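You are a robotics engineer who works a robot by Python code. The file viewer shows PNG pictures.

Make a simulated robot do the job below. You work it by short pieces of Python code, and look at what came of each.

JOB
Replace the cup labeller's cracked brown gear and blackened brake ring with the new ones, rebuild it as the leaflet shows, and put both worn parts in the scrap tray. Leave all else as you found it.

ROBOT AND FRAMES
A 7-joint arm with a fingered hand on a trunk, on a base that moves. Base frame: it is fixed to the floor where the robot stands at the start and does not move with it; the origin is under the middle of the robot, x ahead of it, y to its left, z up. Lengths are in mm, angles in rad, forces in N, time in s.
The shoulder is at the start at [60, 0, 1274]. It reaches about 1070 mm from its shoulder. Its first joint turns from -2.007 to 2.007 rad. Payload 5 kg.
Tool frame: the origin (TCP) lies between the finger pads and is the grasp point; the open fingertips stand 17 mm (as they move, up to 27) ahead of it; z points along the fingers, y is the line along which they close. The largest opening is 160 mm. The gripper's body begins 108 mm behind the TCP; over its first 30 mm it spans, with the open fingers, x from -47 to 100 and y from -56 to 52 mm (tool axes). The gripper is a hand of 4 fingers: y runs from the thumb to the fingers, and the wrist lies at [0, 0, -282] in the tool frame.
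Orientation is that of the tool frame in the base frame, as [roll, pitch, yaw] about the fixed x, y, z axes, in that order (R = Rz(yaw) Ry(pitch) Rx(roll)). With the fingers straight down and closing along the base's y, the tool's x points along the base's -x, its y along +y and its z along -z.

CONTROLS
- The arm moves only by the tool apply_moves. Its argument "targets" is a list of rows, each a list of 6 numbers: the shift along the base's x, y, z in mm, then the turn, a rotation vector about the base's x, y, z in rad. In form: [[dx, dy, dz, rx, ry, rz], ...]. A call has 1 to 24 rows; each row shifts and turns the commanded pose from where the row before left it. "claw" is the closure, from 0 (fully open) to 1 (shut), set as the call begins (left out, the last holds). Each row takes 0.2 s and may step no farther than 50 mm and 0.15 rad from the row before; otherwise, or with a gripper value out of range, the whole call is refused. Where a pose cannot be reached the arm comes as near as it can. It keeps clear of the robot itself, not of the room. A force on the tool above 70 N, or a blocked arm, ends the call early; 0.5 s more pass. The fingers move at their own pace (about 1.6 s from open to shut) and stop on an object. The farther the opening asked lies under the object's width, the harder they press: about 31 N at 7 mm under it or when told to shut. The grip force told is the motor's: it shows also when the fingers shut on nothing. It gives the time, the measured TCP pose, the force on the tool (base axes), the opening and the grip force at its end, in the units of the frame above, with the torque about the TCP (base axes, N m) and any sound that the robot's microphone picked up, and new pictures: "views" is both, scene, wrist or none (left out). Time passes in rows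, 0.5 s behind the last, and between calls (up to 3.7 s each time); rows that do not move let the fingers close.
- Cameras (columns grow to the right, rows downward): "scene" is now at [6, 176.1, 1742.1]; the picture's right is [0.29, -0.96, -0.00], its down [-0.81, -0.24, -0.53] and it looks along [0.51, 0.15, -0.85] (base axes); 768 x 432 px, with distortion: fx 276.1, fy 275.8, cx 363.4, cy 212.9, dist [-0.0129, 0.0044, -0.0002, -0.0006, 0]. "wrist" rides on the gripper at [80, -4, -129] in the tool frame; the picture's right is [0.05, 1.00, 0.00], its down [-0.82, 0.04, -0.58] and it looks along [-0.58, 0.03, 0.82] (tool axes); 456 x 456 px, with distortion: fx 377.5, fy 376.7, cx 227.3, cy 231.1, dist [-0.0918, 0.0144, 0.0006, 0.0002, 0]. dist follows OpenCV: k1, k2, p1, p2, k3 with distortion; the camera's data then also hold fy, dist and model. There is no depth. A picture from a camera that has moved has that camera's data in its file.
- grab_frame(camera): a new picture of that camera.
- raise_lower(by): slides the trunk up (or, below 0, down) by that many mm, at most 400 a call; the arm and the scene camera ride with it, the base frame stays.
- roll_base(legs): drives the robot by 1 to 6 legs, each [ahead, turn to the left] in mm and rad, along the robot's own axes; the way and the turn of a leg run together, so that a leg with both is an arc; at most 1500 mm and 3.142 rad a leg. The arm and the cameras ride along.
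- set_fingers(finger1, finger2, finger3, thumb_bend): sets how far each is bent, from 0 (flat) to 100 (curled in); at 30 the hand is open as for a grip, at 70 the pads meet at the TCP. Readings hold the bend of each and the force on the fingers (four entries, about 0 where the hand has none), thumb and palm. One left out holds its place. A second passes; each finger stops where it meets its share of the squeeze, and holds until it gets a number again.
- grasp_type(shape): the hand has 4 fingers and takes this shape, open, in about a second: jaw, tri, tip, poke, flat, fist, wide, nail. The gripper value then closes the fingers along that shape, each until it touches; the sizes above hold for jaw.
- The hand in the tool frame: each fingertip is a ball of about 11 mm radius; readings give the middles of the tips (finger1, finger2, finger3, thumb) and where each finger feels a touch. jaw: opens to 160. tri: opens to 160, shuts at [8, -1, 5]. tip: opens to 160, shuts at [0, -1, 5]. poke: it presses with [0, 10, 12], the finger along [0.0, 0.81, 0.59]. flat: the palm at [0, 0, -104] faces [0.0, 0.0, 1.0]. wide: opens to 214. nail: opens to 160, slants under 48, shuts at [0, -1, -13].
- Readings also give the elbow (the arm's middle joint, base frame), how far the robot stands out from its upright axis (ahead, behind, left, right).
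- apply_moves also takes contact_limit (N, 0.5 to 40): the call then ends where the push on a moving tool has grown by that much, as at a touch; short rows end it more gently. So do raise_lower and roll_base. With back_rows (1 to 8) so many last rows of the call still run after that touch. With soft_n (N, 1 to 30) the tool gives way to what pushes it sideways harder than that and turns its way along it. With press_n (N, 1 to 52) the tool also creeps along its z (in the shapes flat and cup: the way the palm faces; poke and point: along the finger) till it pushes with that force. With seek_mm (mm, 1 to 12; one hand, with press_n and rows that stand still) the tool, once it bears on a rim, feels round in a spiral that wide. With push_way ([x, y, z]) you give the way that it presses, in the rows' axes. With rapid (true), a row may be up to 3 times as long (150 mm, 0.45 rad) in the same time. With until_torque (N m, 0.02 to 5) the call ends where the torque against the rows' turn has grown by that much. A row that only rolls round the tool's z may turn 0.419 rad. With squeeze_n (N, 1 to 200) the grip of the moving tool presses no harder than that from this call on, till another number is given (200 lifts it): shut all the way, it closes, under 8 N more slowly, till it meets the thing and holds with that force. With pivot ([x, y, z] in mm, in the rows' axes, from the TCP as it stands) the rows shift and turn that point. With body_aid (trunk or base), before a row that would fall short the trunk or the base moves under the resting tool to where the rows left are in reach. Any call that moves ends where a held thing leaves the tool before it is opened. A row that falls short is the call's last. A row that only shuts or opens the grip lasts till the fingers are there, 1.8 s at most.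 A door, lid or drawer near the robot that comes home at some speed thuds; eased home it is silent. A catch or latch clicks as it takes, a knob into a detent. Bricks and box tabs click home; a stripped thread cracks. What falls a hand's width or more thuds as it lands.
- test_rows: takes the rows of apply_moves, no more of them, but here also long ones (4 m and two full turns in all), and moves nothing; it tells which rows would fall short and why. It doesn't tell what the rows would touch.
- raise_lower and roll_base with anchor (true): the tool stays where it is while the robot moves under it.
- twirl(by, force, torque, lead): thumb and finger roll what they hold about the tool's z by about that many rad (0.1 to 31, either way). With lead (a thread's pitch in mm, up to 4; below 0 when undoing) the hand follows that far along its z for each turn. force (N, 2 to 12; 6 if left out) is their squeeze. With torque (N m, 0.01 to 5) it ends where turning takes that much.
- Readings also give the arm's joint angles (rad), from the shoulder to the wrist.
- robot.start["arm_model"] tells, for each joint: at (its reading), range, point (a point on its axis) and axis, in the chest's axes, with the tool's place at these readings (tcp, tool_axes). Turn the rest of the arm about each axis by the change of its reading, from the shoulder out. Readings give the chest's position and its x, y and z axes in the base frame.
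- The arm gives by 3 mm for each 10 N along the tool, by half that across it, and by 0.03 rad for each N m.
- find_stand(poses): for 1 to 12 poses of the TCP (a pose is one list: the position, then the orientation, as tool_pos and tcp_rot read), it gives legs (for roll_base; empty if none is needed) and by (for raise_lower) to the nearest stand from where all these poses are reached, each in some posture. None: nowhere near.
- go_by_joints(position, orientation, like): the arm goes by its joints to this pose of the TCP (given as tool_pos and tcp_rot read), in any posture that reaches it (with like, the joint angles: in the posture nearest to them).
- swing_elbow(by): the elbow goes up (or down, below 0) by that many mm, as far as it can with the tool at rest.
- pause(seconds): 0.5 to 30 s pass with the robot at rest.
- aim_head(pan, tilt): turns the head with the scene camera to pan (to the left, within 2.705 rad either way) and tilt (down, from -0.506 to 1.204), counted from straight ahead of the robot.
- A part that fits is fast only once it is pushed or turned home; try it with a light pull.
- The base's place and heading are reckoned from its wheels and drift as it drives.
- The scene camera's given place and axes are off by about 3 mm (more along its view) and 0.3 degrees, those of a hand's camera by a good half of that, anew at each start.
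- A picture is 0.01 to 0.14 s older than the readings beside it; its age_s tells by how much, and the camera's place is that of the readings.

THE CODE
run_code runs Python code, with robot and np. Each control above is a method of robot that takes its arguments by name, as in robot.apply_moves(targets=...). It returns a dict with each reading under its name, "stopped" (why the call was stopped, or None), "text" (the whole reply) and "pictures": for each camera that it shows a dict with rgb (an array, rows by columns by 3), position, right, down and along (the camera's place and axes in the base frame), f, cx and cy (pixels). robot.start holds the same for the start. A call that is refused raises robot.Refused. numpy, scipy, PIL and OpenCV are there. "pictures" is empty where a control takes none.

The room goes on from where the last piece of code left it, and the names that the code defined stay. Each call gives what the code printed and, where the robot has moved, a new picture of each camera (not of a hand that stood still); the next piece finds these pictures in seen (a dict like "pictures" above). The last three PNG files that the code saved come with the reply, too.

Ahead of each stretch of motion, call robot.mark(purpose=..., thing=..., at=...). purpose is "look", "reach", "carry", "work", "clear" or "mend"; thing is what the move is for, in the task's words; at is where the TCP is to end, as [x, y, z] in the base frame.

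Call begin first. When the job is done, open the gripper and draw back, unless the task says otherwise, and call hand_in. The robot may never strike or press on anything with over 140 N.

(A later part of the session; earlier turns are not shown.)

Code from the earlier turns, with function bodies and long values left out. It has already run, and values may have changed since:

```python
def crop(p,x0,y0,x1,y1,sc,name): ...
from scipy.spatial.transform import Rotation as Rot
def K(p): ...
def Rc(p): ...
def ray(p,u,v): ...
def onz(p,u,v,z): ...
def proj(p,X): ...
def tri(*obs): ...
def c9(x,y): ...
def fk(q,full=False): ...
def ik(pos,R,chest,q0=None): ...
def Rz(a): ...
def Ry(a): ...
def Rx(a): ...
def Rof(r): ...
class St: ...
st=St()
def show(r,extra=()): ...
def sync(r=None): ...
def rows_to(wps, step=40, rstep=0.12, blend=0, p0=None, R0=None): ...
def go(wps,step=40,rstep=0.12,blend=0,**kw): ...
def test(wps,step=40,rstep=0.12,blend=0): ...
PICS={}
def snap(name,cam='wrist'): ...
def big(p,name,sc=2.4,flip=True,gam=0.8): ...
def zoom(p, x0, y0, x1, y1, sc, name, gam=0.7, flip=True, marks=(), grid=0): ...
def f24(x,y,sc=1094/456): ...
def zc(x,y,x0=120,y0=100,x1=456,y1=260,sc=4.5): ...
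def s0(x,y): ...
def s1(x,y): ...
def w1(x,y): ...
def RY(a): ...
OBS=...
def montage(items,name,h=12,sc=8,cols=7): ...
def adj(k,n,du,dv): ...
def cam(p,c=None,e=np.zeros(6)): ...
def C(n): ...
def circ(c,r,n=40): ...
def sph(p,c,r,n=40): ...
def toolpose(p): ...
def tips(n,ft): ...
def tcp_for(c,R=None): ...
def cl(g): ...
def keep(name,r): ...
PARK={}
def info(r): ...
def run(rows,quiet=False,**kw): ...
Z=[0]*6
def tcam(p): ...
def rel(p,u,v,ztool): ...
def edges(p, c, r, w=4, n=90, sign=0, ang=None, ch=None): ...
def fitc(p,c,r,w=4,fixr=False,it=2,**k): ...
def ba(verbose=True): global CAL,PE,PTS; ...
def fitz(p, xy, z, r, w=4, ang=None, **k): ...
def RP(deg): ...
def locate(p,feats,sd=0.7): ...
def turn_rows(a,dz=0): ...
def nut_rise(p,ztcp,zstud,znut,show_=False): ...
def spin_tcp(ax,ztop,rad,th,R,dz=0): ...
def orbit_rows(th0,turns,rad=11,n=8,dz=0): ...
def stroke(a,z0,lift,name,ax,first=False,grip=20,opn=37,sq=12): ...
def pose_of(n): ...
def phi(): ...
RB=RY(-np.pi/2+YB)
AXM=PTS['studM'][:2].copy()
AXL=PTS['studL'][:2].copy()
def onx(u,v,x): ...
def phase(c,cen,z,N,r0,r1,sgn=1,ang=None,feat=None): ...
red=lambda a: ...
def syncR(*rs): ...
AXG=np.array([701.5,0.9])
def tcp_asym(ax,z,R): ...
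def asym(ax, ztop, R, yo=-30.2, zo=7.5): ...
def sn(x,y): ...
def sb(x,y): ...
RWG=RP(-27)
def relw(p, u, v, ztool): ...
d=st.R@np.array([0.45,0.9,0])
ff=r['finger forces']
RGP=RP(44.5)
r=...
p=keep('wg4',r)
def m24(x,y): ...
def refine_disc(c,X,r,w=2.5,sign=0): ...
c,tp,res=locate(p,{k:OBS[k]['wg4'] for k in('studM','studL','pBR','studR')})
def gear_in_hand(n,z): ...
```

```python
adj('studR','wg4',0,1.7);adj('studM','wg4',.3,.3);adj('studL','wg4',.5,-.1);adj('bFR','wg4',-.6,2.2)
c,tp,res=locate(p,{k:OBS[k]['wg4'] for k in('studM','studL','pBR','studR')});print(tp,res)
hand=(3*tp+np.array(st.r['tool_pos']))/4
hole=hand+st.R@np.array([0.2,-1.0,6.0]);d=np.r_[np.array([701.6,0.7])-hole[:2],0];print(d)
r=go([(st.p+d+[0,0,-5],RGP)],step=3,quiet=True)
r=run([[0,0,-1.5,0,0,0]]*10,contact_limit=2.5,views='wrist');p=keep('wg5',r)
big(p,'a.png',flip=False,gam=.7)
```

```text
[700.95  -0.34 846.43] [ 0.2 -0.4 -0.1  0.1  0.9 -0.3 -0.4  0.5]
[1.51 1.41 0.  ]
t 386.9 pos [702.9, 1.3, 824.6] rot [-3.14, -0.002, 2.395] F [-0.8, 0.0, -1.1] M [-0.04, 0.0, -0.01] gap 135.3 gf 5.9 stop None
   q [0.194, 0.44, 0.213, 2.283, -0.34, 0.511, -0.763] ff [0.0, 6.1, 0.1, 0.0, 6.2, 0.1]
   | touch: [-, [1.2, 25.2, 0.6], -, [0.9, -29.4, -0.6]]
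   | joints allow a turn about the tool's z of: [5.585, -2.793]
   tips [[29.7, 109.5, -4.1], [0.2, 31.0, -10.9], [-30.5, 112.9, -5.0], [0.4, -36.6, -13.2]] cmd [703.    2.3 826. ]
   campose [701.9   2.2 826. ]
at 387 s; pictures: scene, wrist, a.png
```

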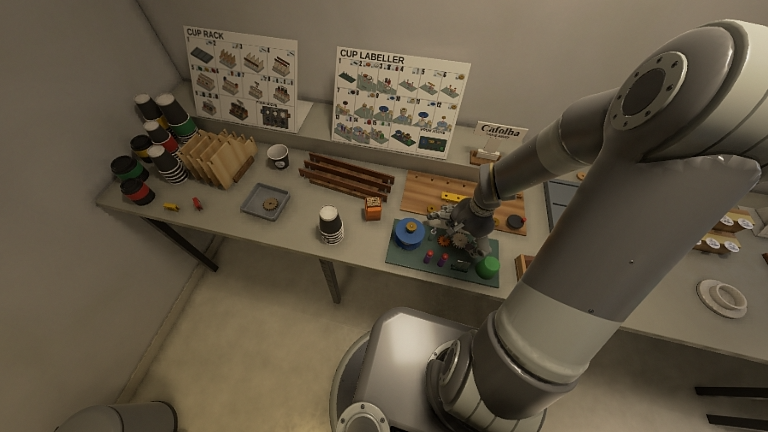

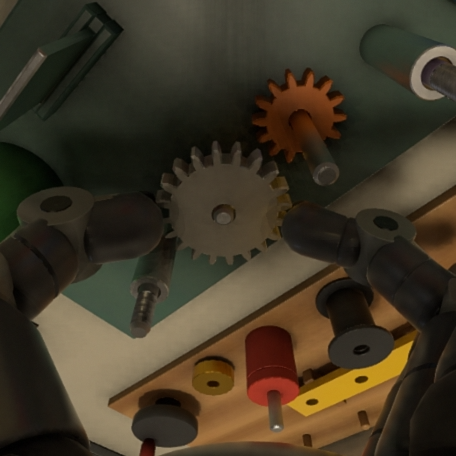

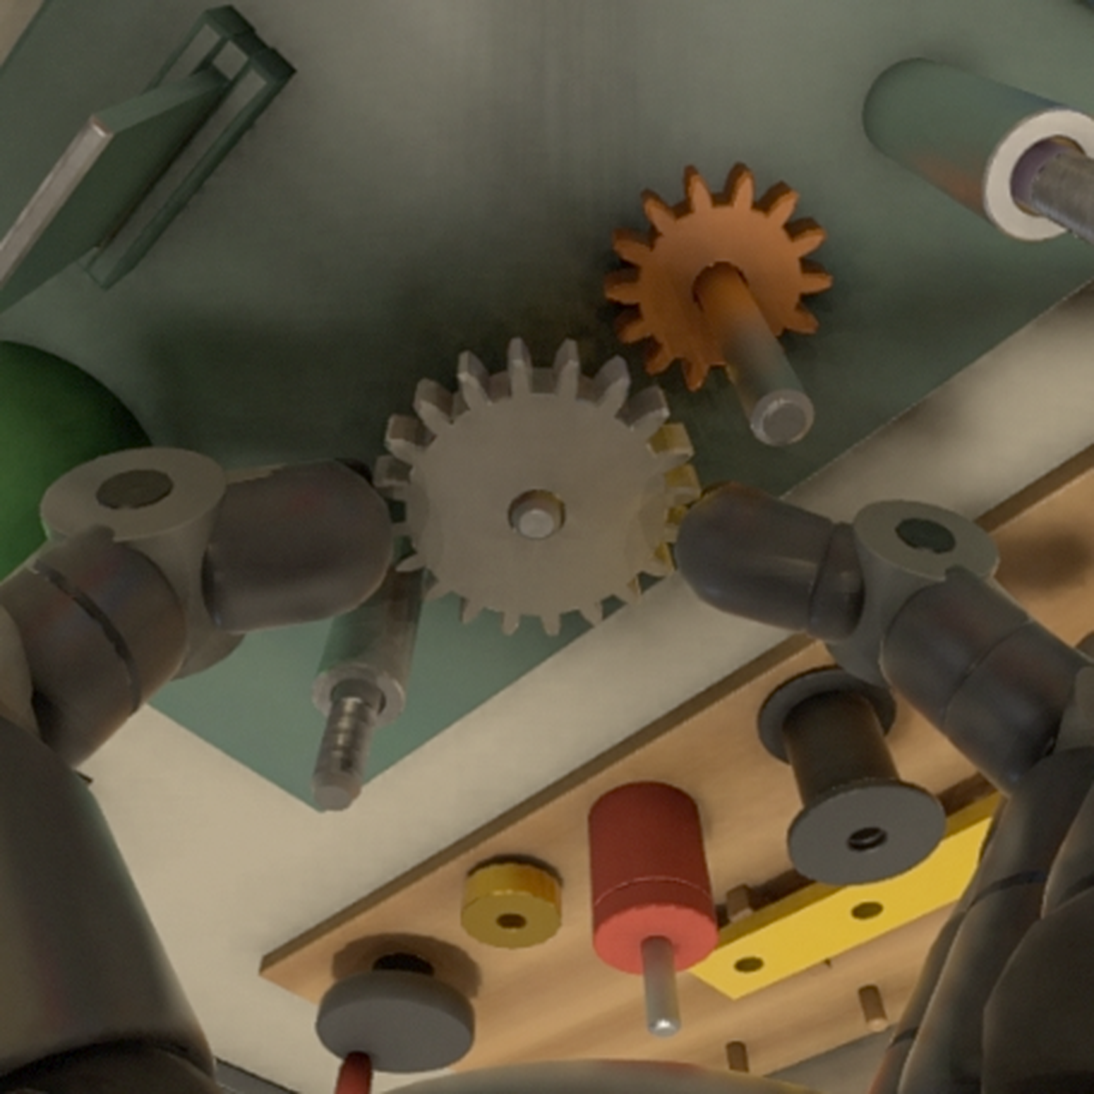

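```python
r=run([[0,0,-4,0,0,0]]*4+[[0,0,-1.5,0,0,0]]*10,contact_limit=3,views='wrist');p=keep('wg6',r)
big(p,'a.png',flip=False,gam=.7)
```

```text
t 390.5 pos [702.8, 2.1, 798.6] rot [3.142, -0.002, 2.395] F [-0.2, -1.0, 1.0] M [0.01, -0.05, 0.02] gap 135.5 gf 5.9 stop stopped in row 14: the force on the tool changed by as much as was asked; the commanded pose now lies on the row's line, as far along as the tool got
   q [0.164, 0.513, 0.182, 2.278, -0.351, 0.429, -0.714] ff [0.0, 6.9, 0.0, 0.0, 6.3, 0.0]
   | touch: [-, [-0.1, 24.3, -0.9], -, [-0.8, -29.0, -1.1]]
   | joints allow a turn about the tool's z of: [5.411, -2.793]
   | stopped in row 14: the force on the tool changed by as much as was asked; the commanded pose now lies on the row's line, as far along as the tool got
   tips [[29.7, 109.5, -4.1], [0.2, 31.0, -10.9], [-30.5, 112.9, -5.0], [0.4, -36.6, -13.2]] cmd [703.    2.3 798.8]
   campose [702.9   2.1 799. ]
at 390 s; pictures: scene, wrist, a.png
```

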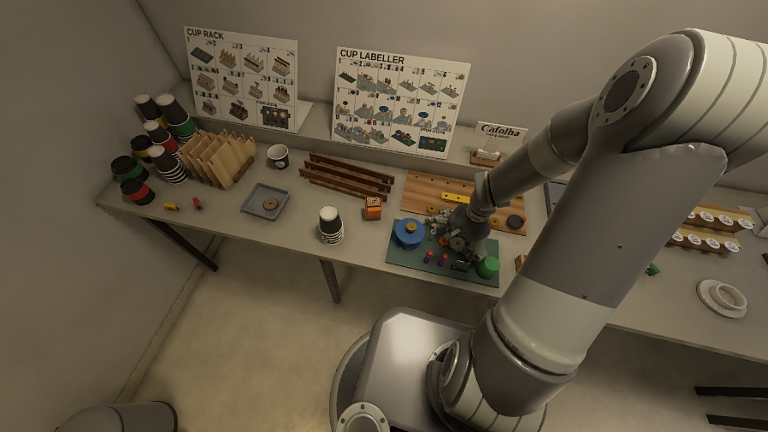

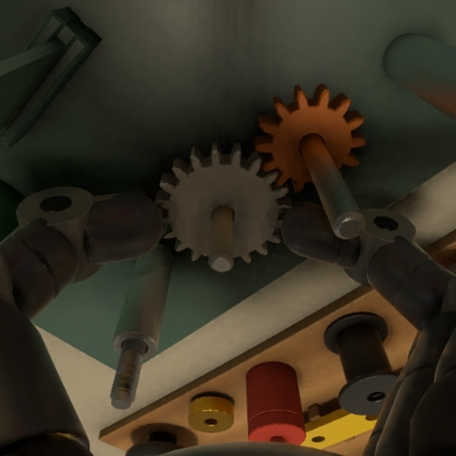

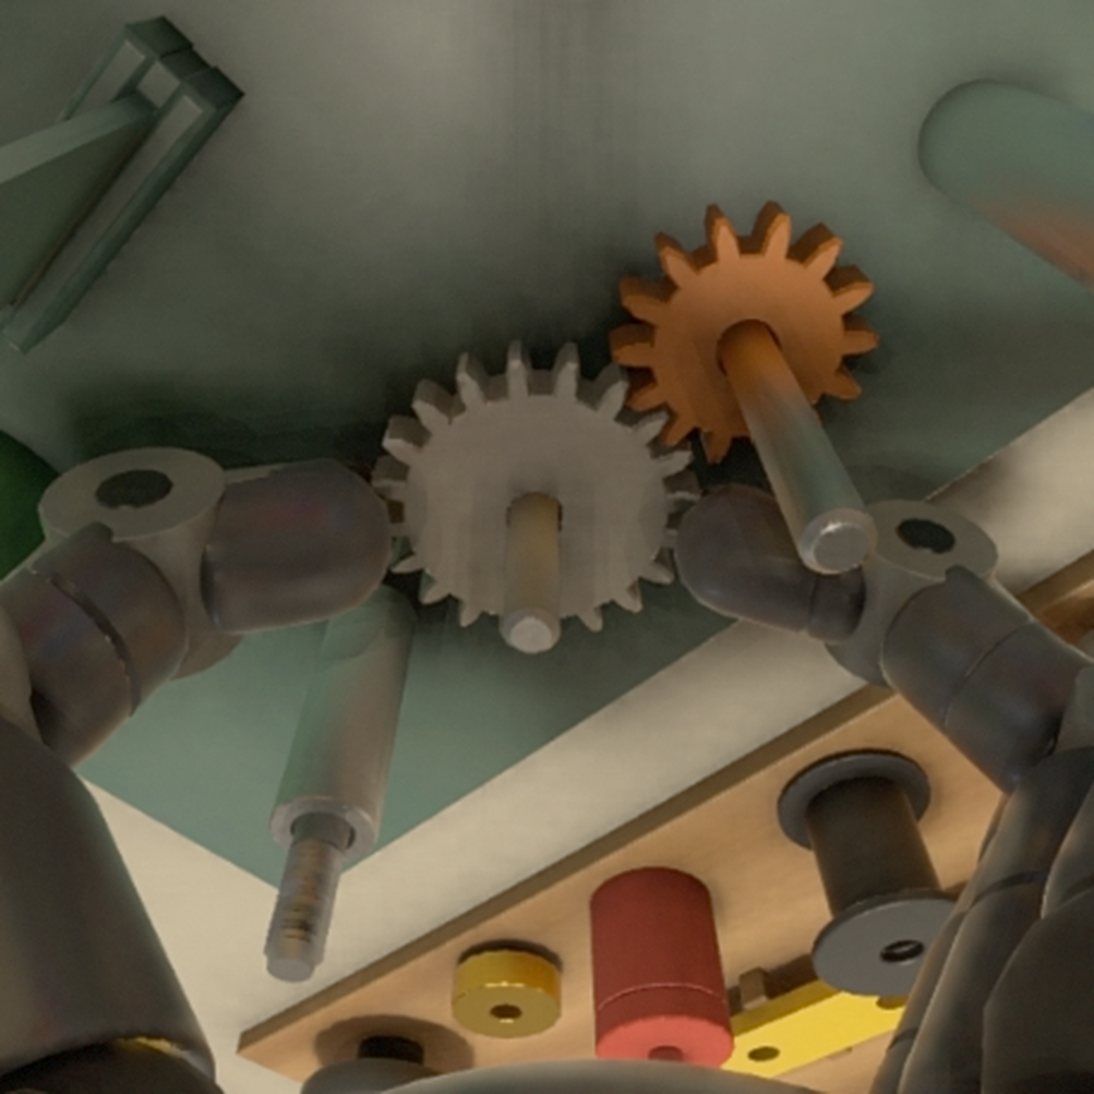

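```python
robot.mark(purpose="clear",thing="new gear",at=[*AXG,880])
r=run([[0,0,0.5,0,0,0],[0,0,1,0,0,0],[0,0,1,0,0,0],Z],claw=cl(56),squeeze_n=200,quiet=True)
r=go([(st.p+[0,0,58],RGP)],step=18,views='wrist');p=keep('wg7',r)
robot.mark(purpose="reach",thing="black spool",at=PARK['bobbin'].tolist())
r=go([(st.p+[10,0,30],RGP),([780,0,900],RP(15))],step=28,rstep=0.14,blend=20,claw=cl(100),quiet=True)
r=robot.grasp_type(shape='tip');st.r=r
r=go([([816,0,895],RB),([816,0,858],RB)],step=14,blend=15,claw=cl(46),views='wrist');p=keep('bo6',r)
big(PICS['wg7'],'b.png',flip=False,gam=.7);big(p,'a.png',flip=False,gam=.55)
```

```text
t 393.7 pos [702.7, 2.0, 858.3] rot [-3.14, -0.002, 2.395] F [0.7, -0.5, 0.7] M [0.0, -0.03, -0.01] gap 56.8 gf 0.1 stop None
   q [0.223, 0.36, 0.246, 2.281, -0.326, 0.604, -0.822] ff [0.0, 0.1, 0.0, 0.0, 0.0, 0.0]
   | joints allow a turn about the tool's z of: [5.76, -2.793]
   tips [[29.2, 124.5, -14.5], [-0.3, 39.0, -5.0], [-30.4, 122.7, -13.5], [-0.1, -40.6, -7.4]] cmd [703.    2.3 859.3]
   campose [701.4   1.1 858.9]
t 397.9 pos [815.7, -2.2, 856.0] rot [-3.138, -0.003, 1.618] F [-1.1, 0.3, -0.7] M [0.0, 0.03, 0.0] gap 75.5 gf 0.0 stop None
   q [0.072, 0.552, 0.079, 1.925, -0.264, 0.78, -0.209] ff [0.1, 0.0, 0.0, 0.0, 0.0, 0.0]
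   | joints allow a turn about the tool's z of: [4.887, -3.316]
   tips [[29.2, 124.5, -14.5], [-0.7, 39.7, 6.9], [-29.9, 124.2, -14.7], [-0.3, -57.9, 4.6]] cmd [816.   0. 858.]
   campose [815.5  -0.4 855.9]
at 398 s; pictures: scene, wrist, b.png, a.png
```

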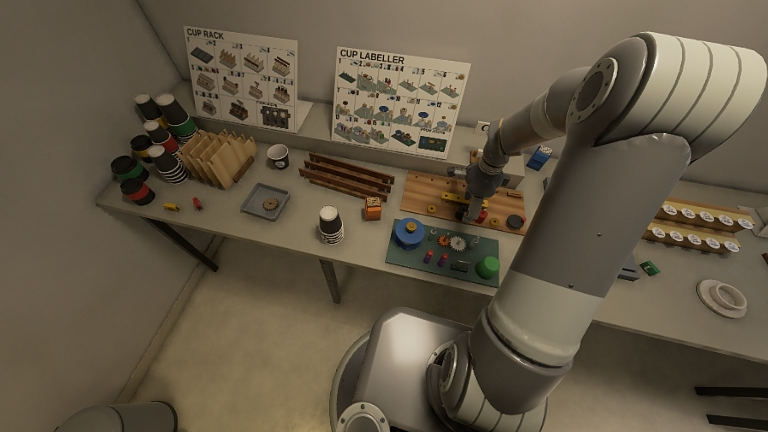

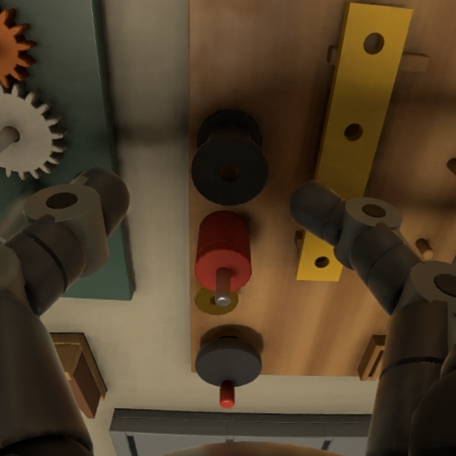

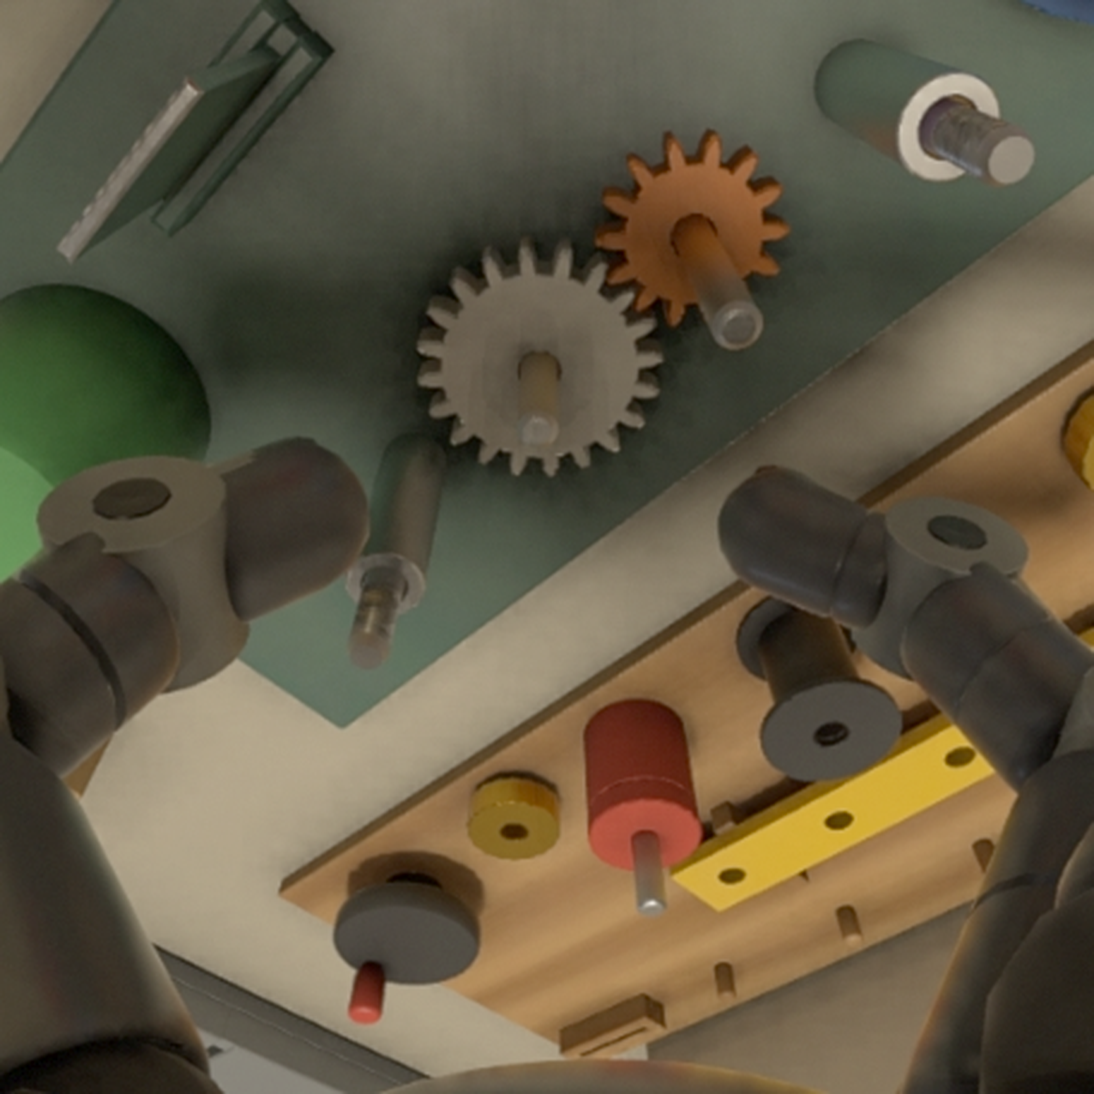

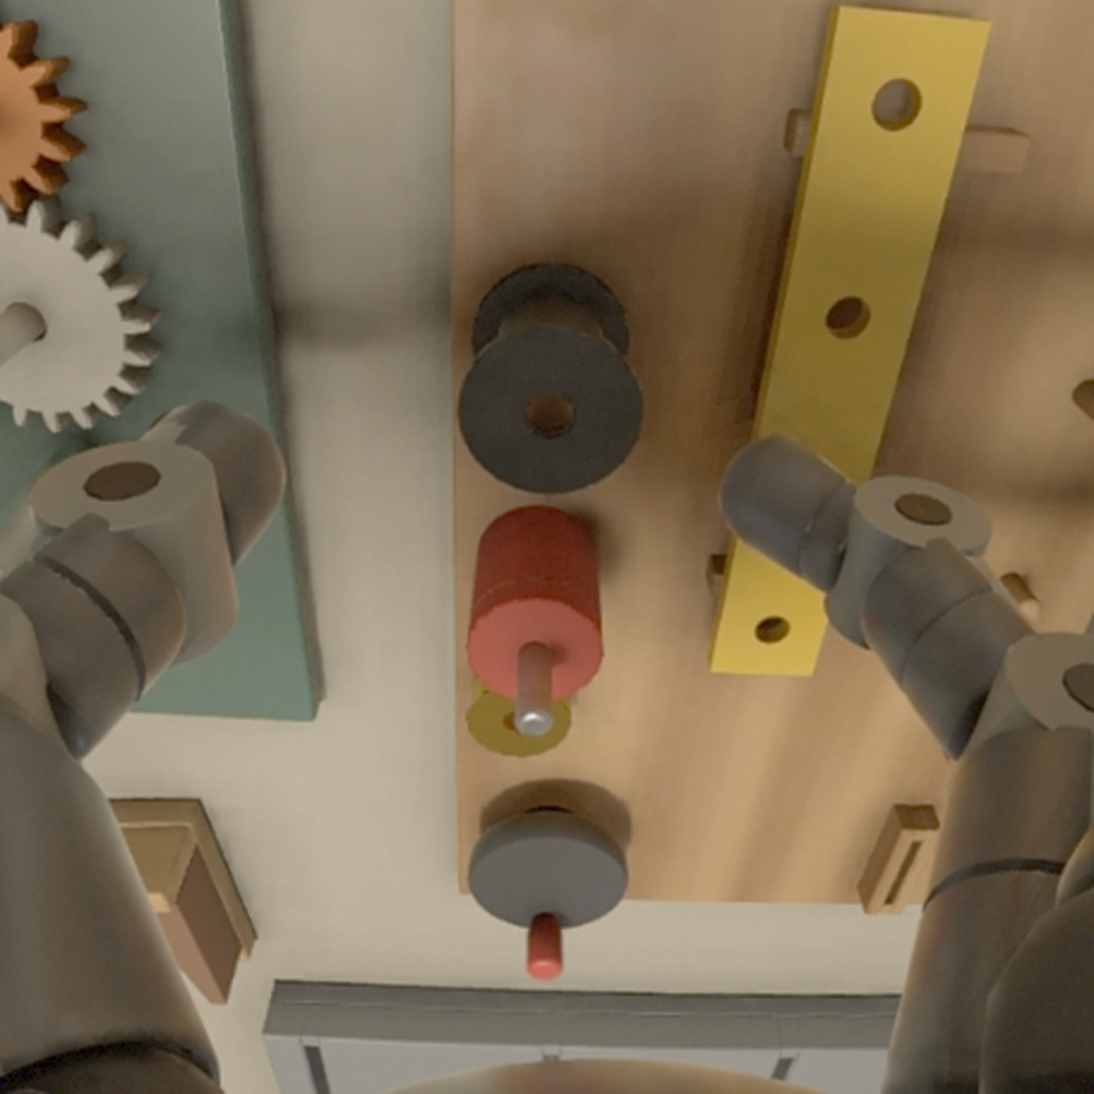

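```python
def fixR(f=0.7):
    Rm=syncR(st.r);st.R=Rot.from_rotvec(f*Rot.from_matrix(Rm@st.R.T).as_rotvec()).as_matrix()@st.R
fixR()
c=cam(p);tp=toolpose(p)[0]
top=fitc(c,onz(c,*m24(551,410),826.7),18,ang=np.r_[-40:41:5,140:321:5]);low=fitc(c,[*top[0][:2],788.7],18,w=3,ang=np.r_[20:161:5]);print(top,low,tp)
st.p[2]=st.p[2]+0.7*(st.m[2]-st.p[2])
d=top[0][:2]-tp[:2]+[0.3,0];print(d)
r=go([(np.r_[st.p[:2]+d,811.3],RB)],step=14,views='wrist');keep('bo7',r)
robot.mark(purpose="carry",thing="black spool",at=[*AXM,826.3])
r=run([Z,Z,Z],claw=cl(14),squeeze_n=16,views='wrist');keep('bo8',r)
r=go([(st.p+[0,0,70],RB),([745,30,900],RB),([*AXM,898],RB),([*AXM,884],RB)],step=24,blend=25,views='wrist');p=keep('bo9',r)
montage([(n,PICS[n],(225,195)) for n in ['bo3','bo8','bo9']],'a.png',h=120,sc=2,cols=3)
```

```text
R err [0.0026, 0.0044, -0.0017]
(array([816.58,   1.62, 826.7 ]), np.float64(17.83), 0.03, 53) (array([816.44,   2.35, 788.7 ]), np.float64(17.61), 0.06, 29) [815.49  -0.42 855.88]
[1.39 2.03]
t 399.8 pos [816.9, 1.6, 810.2] rot [3.138, 0.003, 1.619] F [-0.5, 0.6, 0.2] M [0.02, 0.02, 0.02] gap 46.9 gf 0.1 stop None
   q [0.052, 0.641, 0.066, 1.927, -0.248, 0.667, -0.155] ff [0.0, 0.3, 0.0, 0.0, 0.0, 0.0]
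   | touch: [-, [0.1, 47.7, 6.5], -, -]
   | joints allow a turn about the tool's z of: [4.712, -3.316]
   tips [[29.7, 123.6, -13.4], [-0.6, 33.6, 6.1], [-29.7, 124.9, -15.6], [-0.3, -35.9, 3.9]] cmd [817.4   2.  811.3]
   campose [817.7   1.6 810. ]
t 401.5 pos [816.8, 1.5, 810.2] rot [3.138, 0.003, 1.619] F [0.3, -1.0, 0.7] M [-0.01, -0.02, -0.01] gap 21.5 gf 16.3 stop None
   q [0.052, 0.641, 0.066, 1.927, -0.248, 0.665, -0.155] ff [0.1, 12.8, 0.1, 0.0, 13.0, 0.0]
   | mean force: [0.16, -0.06, 0.04]
   | touch: [-, [0.5, 11.5, 5.1], -, [0.0, -13.4, 4.8]]
   | joints allow a turn about the tool's z of: [4.712, -3.316]
   tips [[30.1, 104.3, -0.2], [0.2, 19.4, 6.0], [-29.4, 100.0, 0.5], [-0.3, -21.4, 2.2]] cmd [817.4   2.  811.3]
   campose [817.5   1.5 810. ]
t 403.9 pos [698.1, 43.6, 883.3] rot [-3.14, -0.002, 1.622] F [-0.1, -0.6, 0.3] M [0.03, 0.03, 0.01] gap 21.5 gf 16.7 stop None
   q [-0.016, 0.288, 0.099, 2.281, -0.222, 0.668, -0.068] ff [0.0, 12.7, 0.0, 0.0, 13.0, 0.0]
   | touch: [-, [1.2, 11.0, 5.0], -, [0.6, -12.1, 3.9]]
   | joints allow a turn about the tool's z of: [5.061, -3.491]
   tips [[30.2, 100.1, 3.5], [0.2, 19.4, 6.0], [-30.2, 95.0, 5.4], [-0.3, -21.4, 2.2]] cmd [699.5  43.6 884. ]
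   campose [698.1  43.5 882.4]
at 404 s; pictures: scene, wrist, a.png
```

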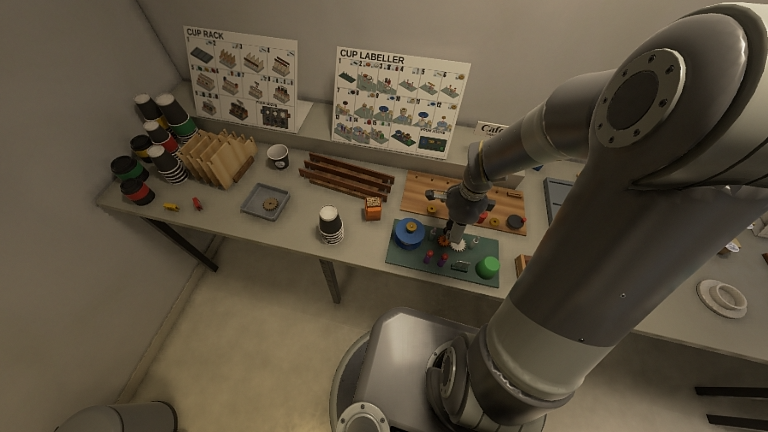

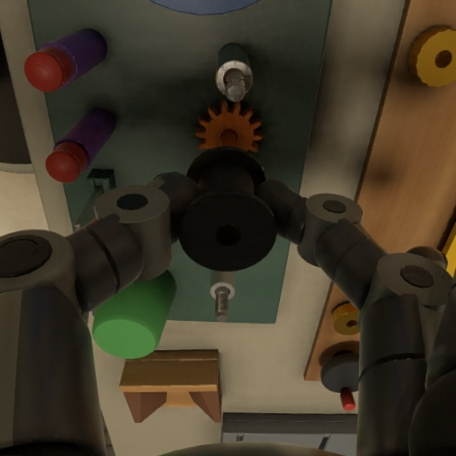

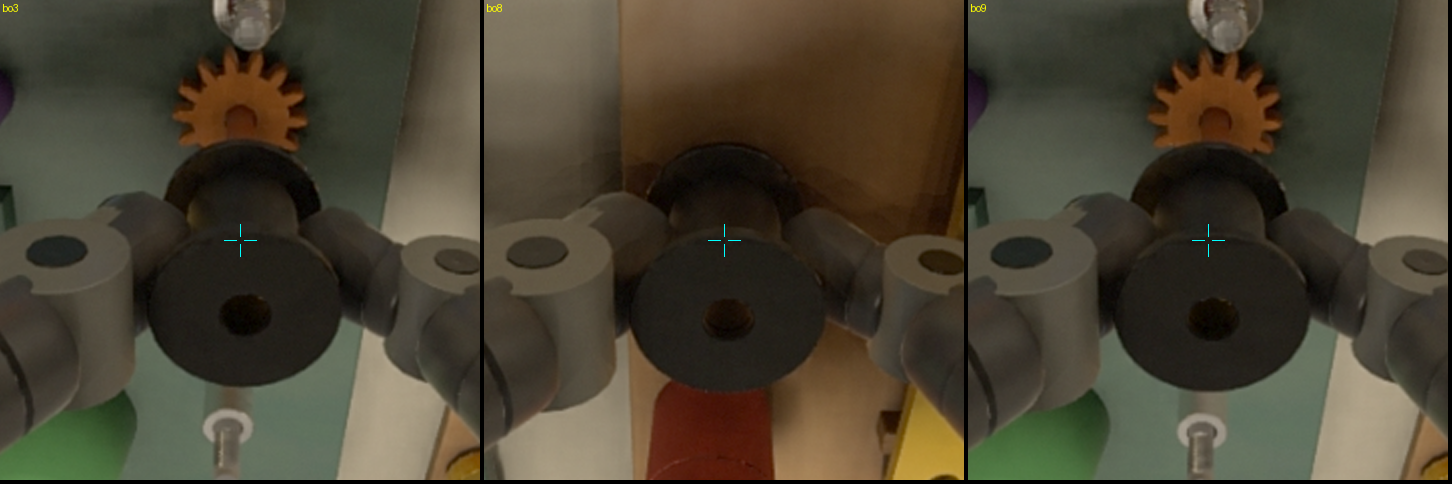

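```python
def bob(n,zb):
    t=tcam(PICS[n]);a=fitc(t,[0,0,zb],17.8,w=4,ang=np.r_[-55:56:4],fixr=True);b=fitc(t,[0,0,zb-40],17.8,w=5,ang=np.r_[125:236:4],fixr=True);print(n,a,b);return a[0],b[0]
bob('bo2',24.7);bob('bo3',24.7);a,b=bob('bo9',23.7)
ft={'studL':(234.7,92.5),'studR':(221,318),'pBR':(276,324)}
montage([(k,p,uv) for k,uv in ft.items()],'a.png')
c,tp,res=locate(p,ft);print(tp,res)
print('orange hub',fitc(c,[*AXM,801.4],4.2,w=3,ang=np.r_[20:161:8],fixr=True),fitc(c,[*AXL,844.8],8,w=3,ang=np.r_[-30:211:8]))
c0=locate(PICS['bo0'],{k:OBS[k]['bo0'] for k in('studM','studL','studR','pBR')})[0];print(fitc(c0,[*AXL,844.8],8,w=3,ang=np.r_[-30:211:8]))
```

```text
bo2 (array([ 0.12,  0.34, 24.7 ]), 17.8, 0.17, 17) (array([ -0.56,   0.19, -15.3 ]), 17.8, 0.02, 28)
bo3 (array([-0.38,  0.05, 24.7 ]), 17.8, 0.09, 27) (array([ -0.53,   0.46, -15.3 ]), 17.8, 0.06, 28)
bo9 (array([-0.64, -0.45, 23.7 ]), 17.8, 0.08, 24) (array([ -0.88,   0.35, -16.3 ]), 17.8, 0.03, 28)
[698.22  43.54 882.68] [ 0.  -0.1  0.4  0.3 -0.8 -0.3]
orange hub (array([699.39,  43.93, 801.4 ]), 4.2, 0.14, 18) (array([697.4 ,  85.61, 844.8 ]), np.float64(7.95), 0.08, 31)
(array([697.39,  85.99, 844.8 ]), np.float64(7.94), 0.06, 31)
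at 404 s; pictures: a.png
```

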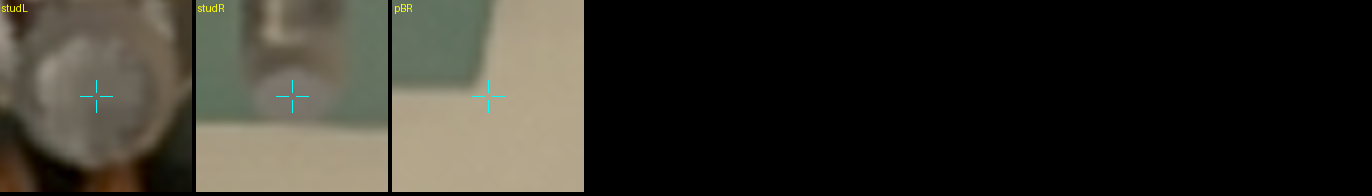

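```python
r=go([(st.p+[1.5,0.6,-3.5],RB)],step=3,quiet=True)
r=run([[0,0,-1.5,0,0,0]]*7+[[0,0,-4,0,0,0]]*9+[[0,0,-1.5,0,0,0]]*8,contact_limit=3.5,views='wrist');p=keep('bo10',r)
big(p,'a.png',flip=False,gam=.55)
```

```text
t 410.1 pos [701.3, 43.2, 824.0] rot [3.141, -0.002, 1.62] F [0.6, 0.4, 1.5] M [0.01, -0.02, -0.01] gap 21.5 gf 16.0 stop stopped in row 24: the force on the tool changed by as much as was asked; the commanded pose now lies on the row's line, as far along as the tool got
   q [-0.033, 0.436, 0.08, 2.286, -0.201, 0.489, 0.002] ff [0.0, 13.3, 0.0, 0.1, 13.7, 0.1]
   | touch: [-, [1.8, 11.4, 4.3], -, [0.3, -12.7, 3.1]]
   | joints allow a turn about the tool's z of: [4.712, -3.665]
   | stopped in row 24: the force on the tool changed by as much as was asked; the commanded pose now lies on the row's line, as far along as the tool got
   tips [[30.1, 94.9, 4.4], [-0.4, 18.6, 5.0], [-29.6, 93.6, 5.3], [-0.3, -21.4, 2.2]] cmd [701.   44.2 824.2]
   campose [699.6  44.6 824.4]
at 410 s; pictures: scene, wrist, a.png
```

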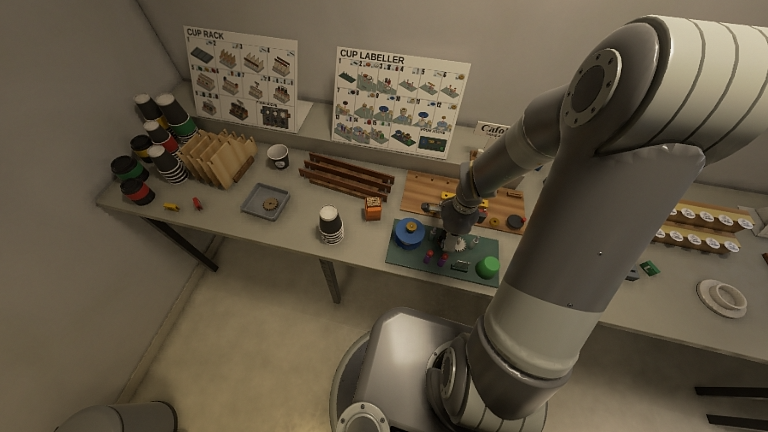

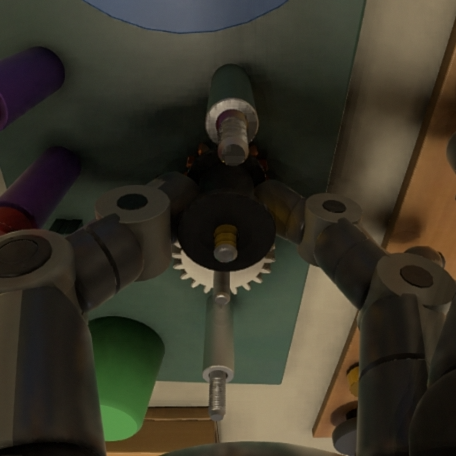

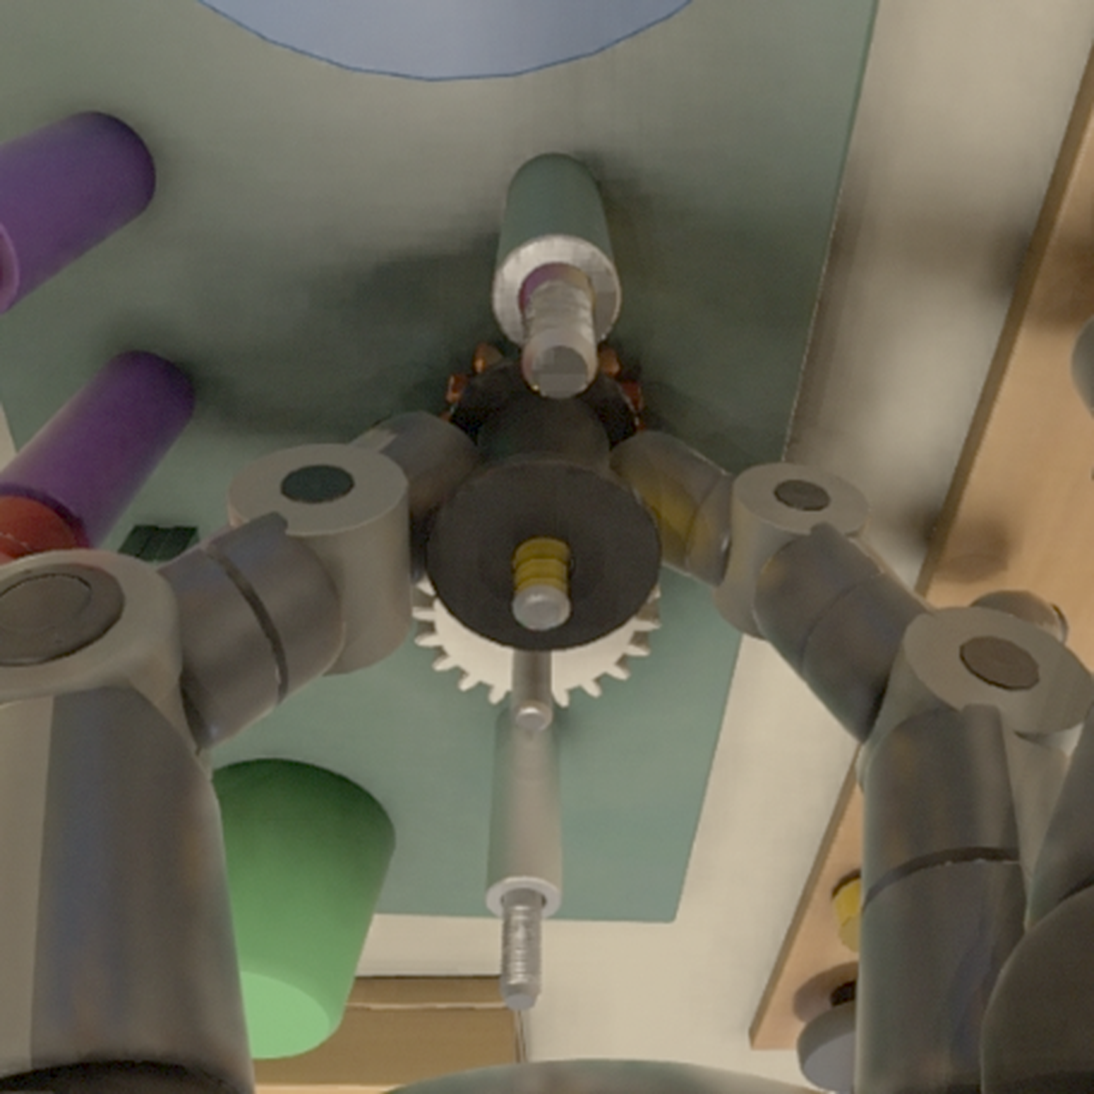

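```python
robot.mark(purpose="clear",thing="black spool",at=[*AXM,880])
r=run([Z,Z],claw=cl(45),quiet=True)
r=go([(st.p+[-0.7,0,58],RB)],step=18,views='wrist',quiet=True);keep('bo11',r)
robot.mark(purpose="reach",thing="red roller",at=PARK['roller'].tolist())
r=go([([725,32,900],RB),([819,-58,895],RB),([819,-58,860],RB)],step=26,blend=25,claw=cl(43),views='wrist');p=keep('ro6',r)
c=cam(p);tp=toolpose(p)[0]
top=fitc(c,[819,-59.5,826.7],15.8,ang=np.r_[-50:51:5,130:231:5]);low=fitc(c,[*top[0][:2],786.7],15.8,w=3,ang=np.r_[30:151:5],fixr=True);sh=fitc(c,[*top[0][:2],849.2],3.7,w=3,ang=np.r_[150:391:10]);print(top,low,sh,tp)
zoom(c,130,80,330,260,5,'a.png',flip=False,grid=20,gam=.55,marks=[proj(c,circ(top[0],top[1])),proj(c,circ(low[0],15.8))])
```

```text
t 415.5 pos [818.3, -60.0, 859.0] rot [-3.136, -0.003, 1.619] F [0.1, -0.1, 0.0] M [0.0, -0.02, 0.0] gap 43.1 gf 0.0 stop None
   q [0.159, 0.557, 0.051, 1.908, -0.246, 0.794, -0.342] ff [0.0, 0.0, 0.1, 0.0, 0.0, 0.0]
   | joints allow a turn about the tool's z of: [5.061, -3.142]
   tips [[29.9, 122.9, -13.0], [-0.3, 31.6, 6.3], [-29.9, 124.5, -13.5], [-0.6, -34.3, 3.6]] cmd [819. -58. 860.]
   campose [816.8 -58.3 859.4]
(array([818.81, -59.76, 826.7 ]), np.float64(15.84), 0.12, 41) (array([818.56, -59.94, 786.7 ]), 15.8, 0.1, 22) (array([818.82, -59.77, 849.2 ]), np.float64(4.23), 0.1, 25) [816.85 -58.34 859.36]
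at 415 s; pictures: scene, wrist, a.png
```

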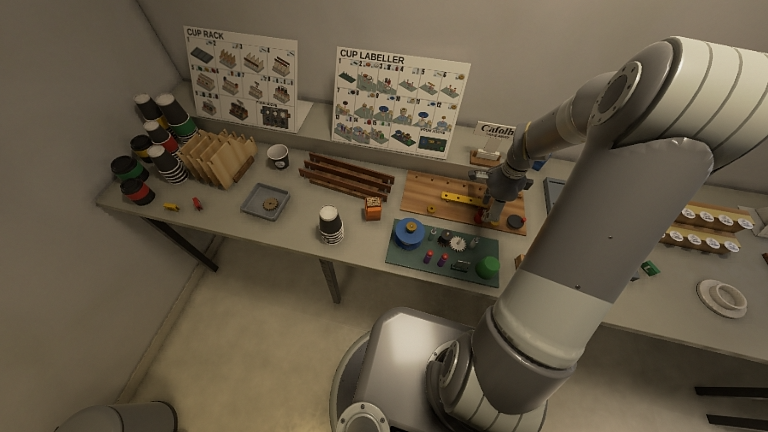

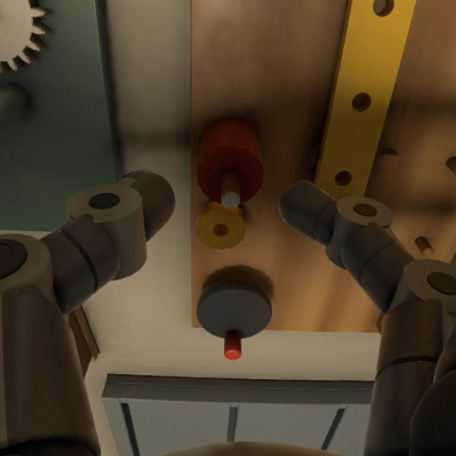

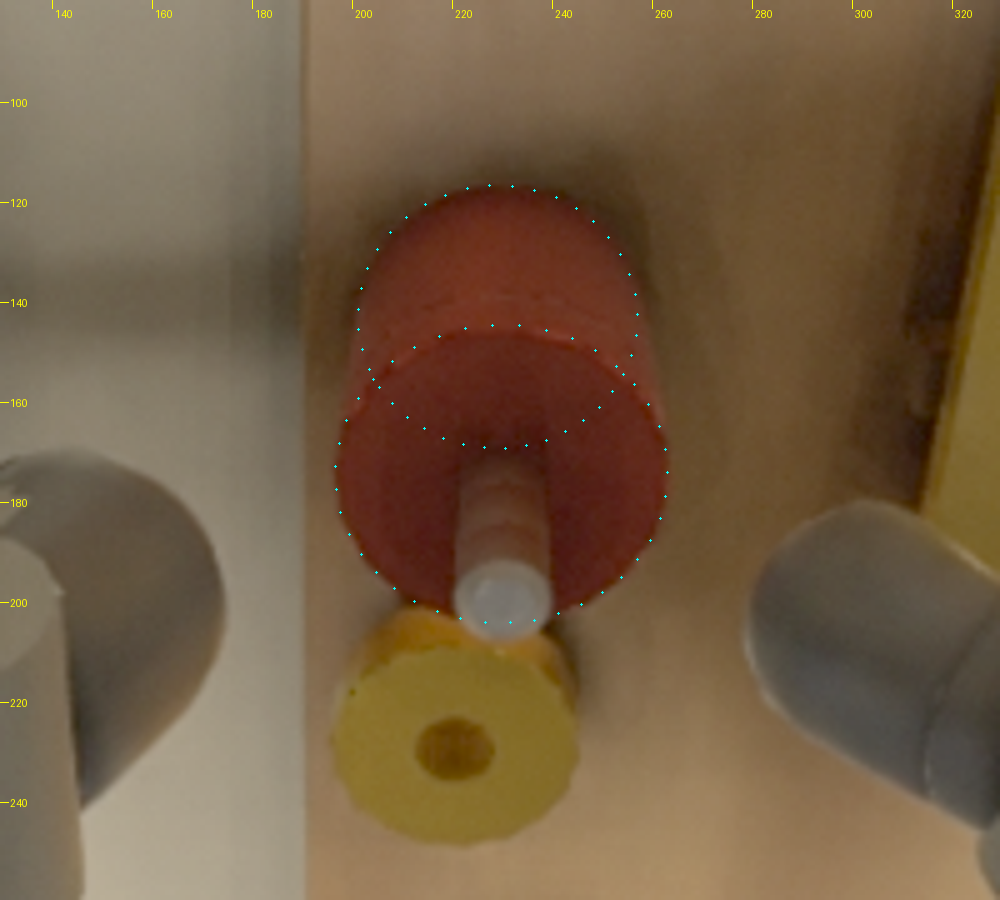

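```python
fixR()
d=top[0][:2]-tp[:2]+[0.3,0];print(d)
r=go([(np.r_[st.p[:2]+d,818.5],RB)],step=14,views='wrist');keep('ro7',r)
robot.mark(purpose="carry",thing="red roller",at=[*AXG,833])
r=run([Z,Z],claw=cl(22),squeeze_n=18,views='wrist');keep('ro8',r);zb=st.m[2]-786.6
r=go([(st.p+[0,0,65],RB),([755,-2,892],RB),([*AXG,888],RB),([*AXG,871],RB)],step=24,blend=22,views='wrist');p=keep('ro9',r)
def rol(n,zb):
    t=tcam(PICS[n]);a=fitc(t,[0,0,zb],15.8,w=5,ang=np.r_[-55:56:4],fixr=True);b=fitc(t,[0,0,zb-40],15.8,w=5,ang=np.r_[125:236:4],fixr=True);print(n,a,b);return a[0],b[0]
rol('ro2',35.2);rol('ro3',35.2);rol('ro8',zb);a,b=rol('ro9',zb)
zoom(cam(p),130,20,330,320,3.6,'a.png',flip=False,grid=20,gam=.55,marks=[proj(cam(p),PTS[k]) for k in('studM','pBR','studR','studL')])
```

```text
R err [0.0016, 0.0037, -0.0005]
[ 2.26 -1.42]
t 416.7 pos [821.6, -60.0, 816.5] rot [3.135, 0.003, 1.621] F [-0.3, -0.1, -0.2] M [0.0, 0.01, -0.01] gap 43.1 gf 0.2 stop None
   q [0.152, 0.637, 0.042, 1.906, -0.227, 0.686, -0.302] ff [0.0, 0.0, 0.0, 0.1, 0.0, 0.0]
   | joints allow a turn about the tool's z of: [4.887, -3.316]
   tips [[29.9, 122.9, -13.0], [-0.3, 31.6, 6.3], [-29.9, 124.5, -13.5], [-0.6, -34.3, 3.6]] cmd [821.3 -59.4 818.5]
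   campose [819.  -60.5 817.2]
t 418.4 pos [821.5, -59.7, 816.5] rot [3.135, 0.003, 1.621] F [0.2, 1.0, 0.7] M [0.02, 0.03, 0.02] gap 27.3 gf 18.4 stop None
   q [0.152, 0.637, 0.042, 1.908, -0.227, 0.686, -0.302] ff [0.0, 16.0, 0.0, 0.0, 15.5, 0.0]
   | mean force: [-0.04, 0.19, 0.18]
   | touch: [-, [1.1, 14.7, 5.9], -, [2.1, -16.9, 4.5]]
   | joints allow a turn about the tool's z of: [4.887, -3.316]
   tips [[29.8, 105.9, 0.2], [-0.6, 21.7, 6.0], [-29.0, 106.0, -0.5], [-0.2, -26.5, 3.5]] cmd [821.3 -59.4 818.5]
   campose [818.8 -60.3 817.2]
t 420.9 pos [700.6, 1.2, 870.5] rot [3.141, -0.002, 1.622] F [-0.7, -0.1, -0.8] M [0.02, -0.02, -0.01] gap 27.3 gf 18.3 stop None
   q [0.061, 0.318, 0.066, 2.288, -0.197, 0.623, -0.176] ff [0.0, 16.0, 0.1, 0.0, 15.6, 0.1]
   | touch: [-, [1.1, 14.4, 6.0], -, [1.8, -16.5, 4.0]]
   | joints allow a turn about the tool's z of: [5.061, -3.491]
   tips [[30.0, 94.9, 3.6], [-0.6, 21.7, 6.0], [-29.8, 95.2, 4.0], [-0.2, -26.5, 3.5]] cmd [701.5   0.9 871. ]
   campose [700.2   0.7 870.6]
ro2 (array([-0.75,  0.83, 35.2 ]), 15.8, 0.29, 18) (array([-2.41,  0.16, -4.8 ]), 15.8, 0.07, 25)
ro3 (array([-2.45, -0.1 , 35.2 ]), 15.8, 0.09, 27) (array([-2.57,  0.29, -4.8 ]), 15.8, 0.1, 26)
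ro8 (array([ 0.12, -1.25, 30.27]), 15.8, 0.14, 27) (array([-0.22, -0.69, -9.73]), 15.8, 0.07, 23)
ro9 (array([ 0.3 , -1.29, 30.27]), 15.8, 0.02, 27) (array([ 0.11, -0.64, -9.73]), 15.8, 0.1, 25)
at 421 s; pictures: scene, wrist, a.png
```

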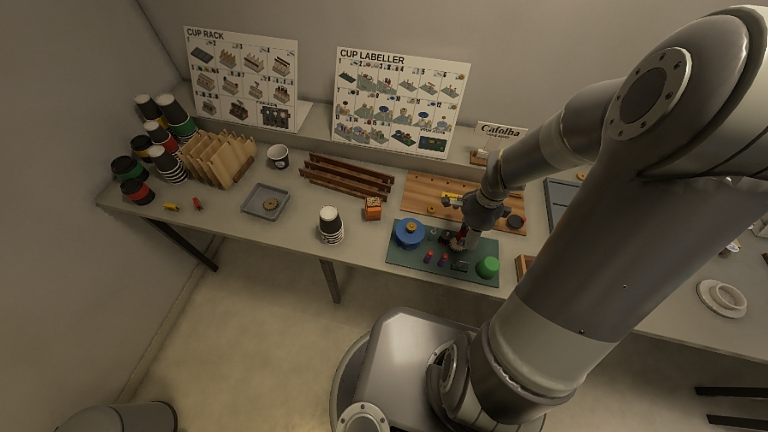

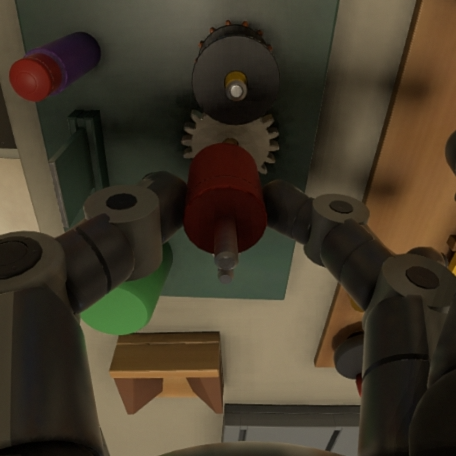

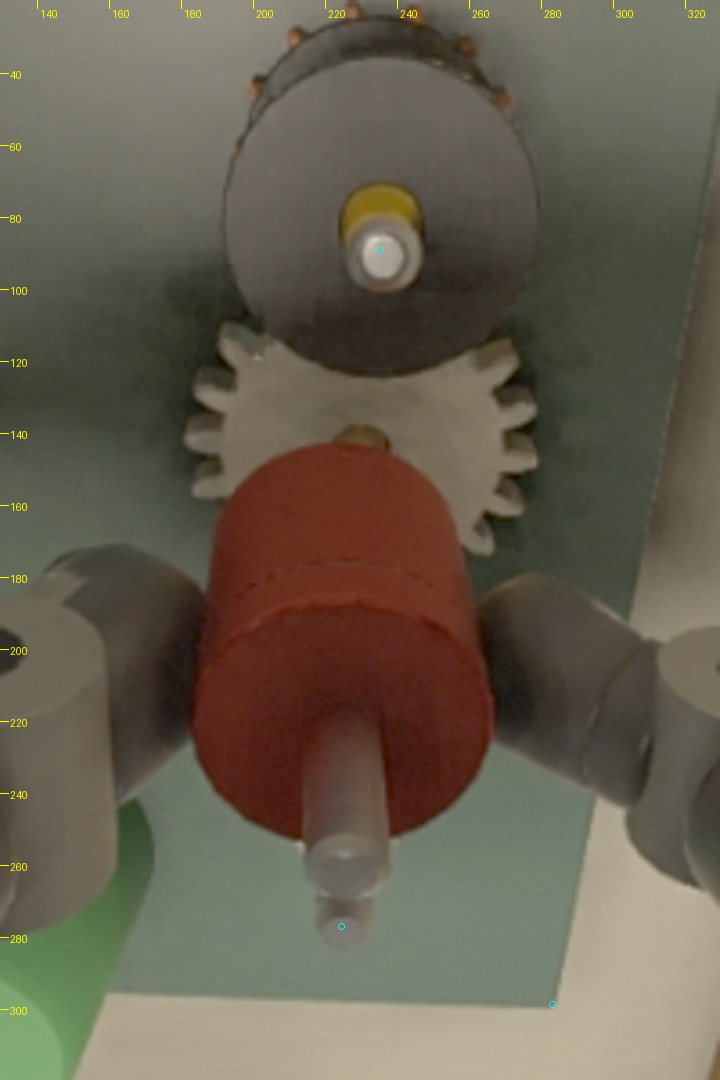

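```python
import inspect
print(PTS)
p=snap('ro10');big(p,'a.png',2.0)
big(PICS['ro2'],'b.png',2.0)
s=robot.grab_frame(camera='scene')['pictures']['scene'];big(s,'c.png',1.8,flip=False)
print(st.r['text'])
```

```text
{'studL': array([697.44,  85.36, 865.1 ]), 'studM': array([699.57,  43.58, 852.24]), 'gear': array([825.15, 164.97, 798.32]), 'bFL': array([784.37, 202.95, 785.3 ]), 'bBL': array([963.75, 211.61, 789.4 ]), 'bFR': array([ 805.08, -215.57,  787.16]), 'pBR': array([ 757.06, -125.44,  791.61]), 'pFR': array([ 599.46, -133.34,  791.91]), 'cap1': array([619.44,  84.09, 853.95]), 'knob': array([702.45, -16.96, 894.7 ]), 'peg1': array([938.61, 175.57, 801.34]), 'peg3': array([944.68,  59.96, 800.87]), 'peg6': array([ 953.75, -113.66,  799.67]), 'brL': array([682.7 , 100.41, 849.04]), 'brLb': array([710.89, 102.87, 850.56]), 'rail1': array([859.84,  51.56, 796.54]), 'studR': array([703.69, -41.25, 864.74]), 'shaft': array([701.7 ,   0.58, 864.59]), 'studS': array([679.24, 154.24, 874.94]), 'pinG': array([701.68,   0.48, 831.58])}
time_s: 420.9
tool_pos: [700.6, 1.2, 870.5]
tcp_rot: [3.141, -0.002, 1.622]
force: [-0.7, -0.1, -0.8]
moment: [0.02, -0.02, -0.01]
finger_gap: 27.3
finger_force: 18.3
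shape: tip
bend: [27.0, 65.0, 27.0, 62.0]
finger forces: [0.0, 16.0, 0.1, 0.0, 15.6, 0.1]
fingertips: [[30.0, 94.9, 3.6], [-0.6, 21.7, 6.0], [-29.8, 95.2, 4.0], [-0.2, -26.5, 3.5]]
touch: [-, [1.1, 14.4, 6.0], -, [1.8, -16.5, 4.0]]
joint angles: [0.061, 0.318, 0.066, 2.288, -0.197, 0.623, -0.176]
elbow: [466.4, -5.0, 1471.3]
joints allow a turn about the tool's z of: [5.061, -3.491]
trunk travel left (down, up): [-723.0, 267.0]
robot x, y, heading: [244.8, 3.4, -0.001]
stands out: [563.0, 302.0, 345.0, 345.0]
chest position: [245.6, 0.5, 1114.8]
chest axes: [[1.0, -0.0002, 0.0003], [0.0002, 1.0, -0.0001], [-0.0003, 0.0001, 1.0]]
head pan, tilt: [0.29, 1.014]
at 421 s; pictures: a.png, b.png, c.png
```

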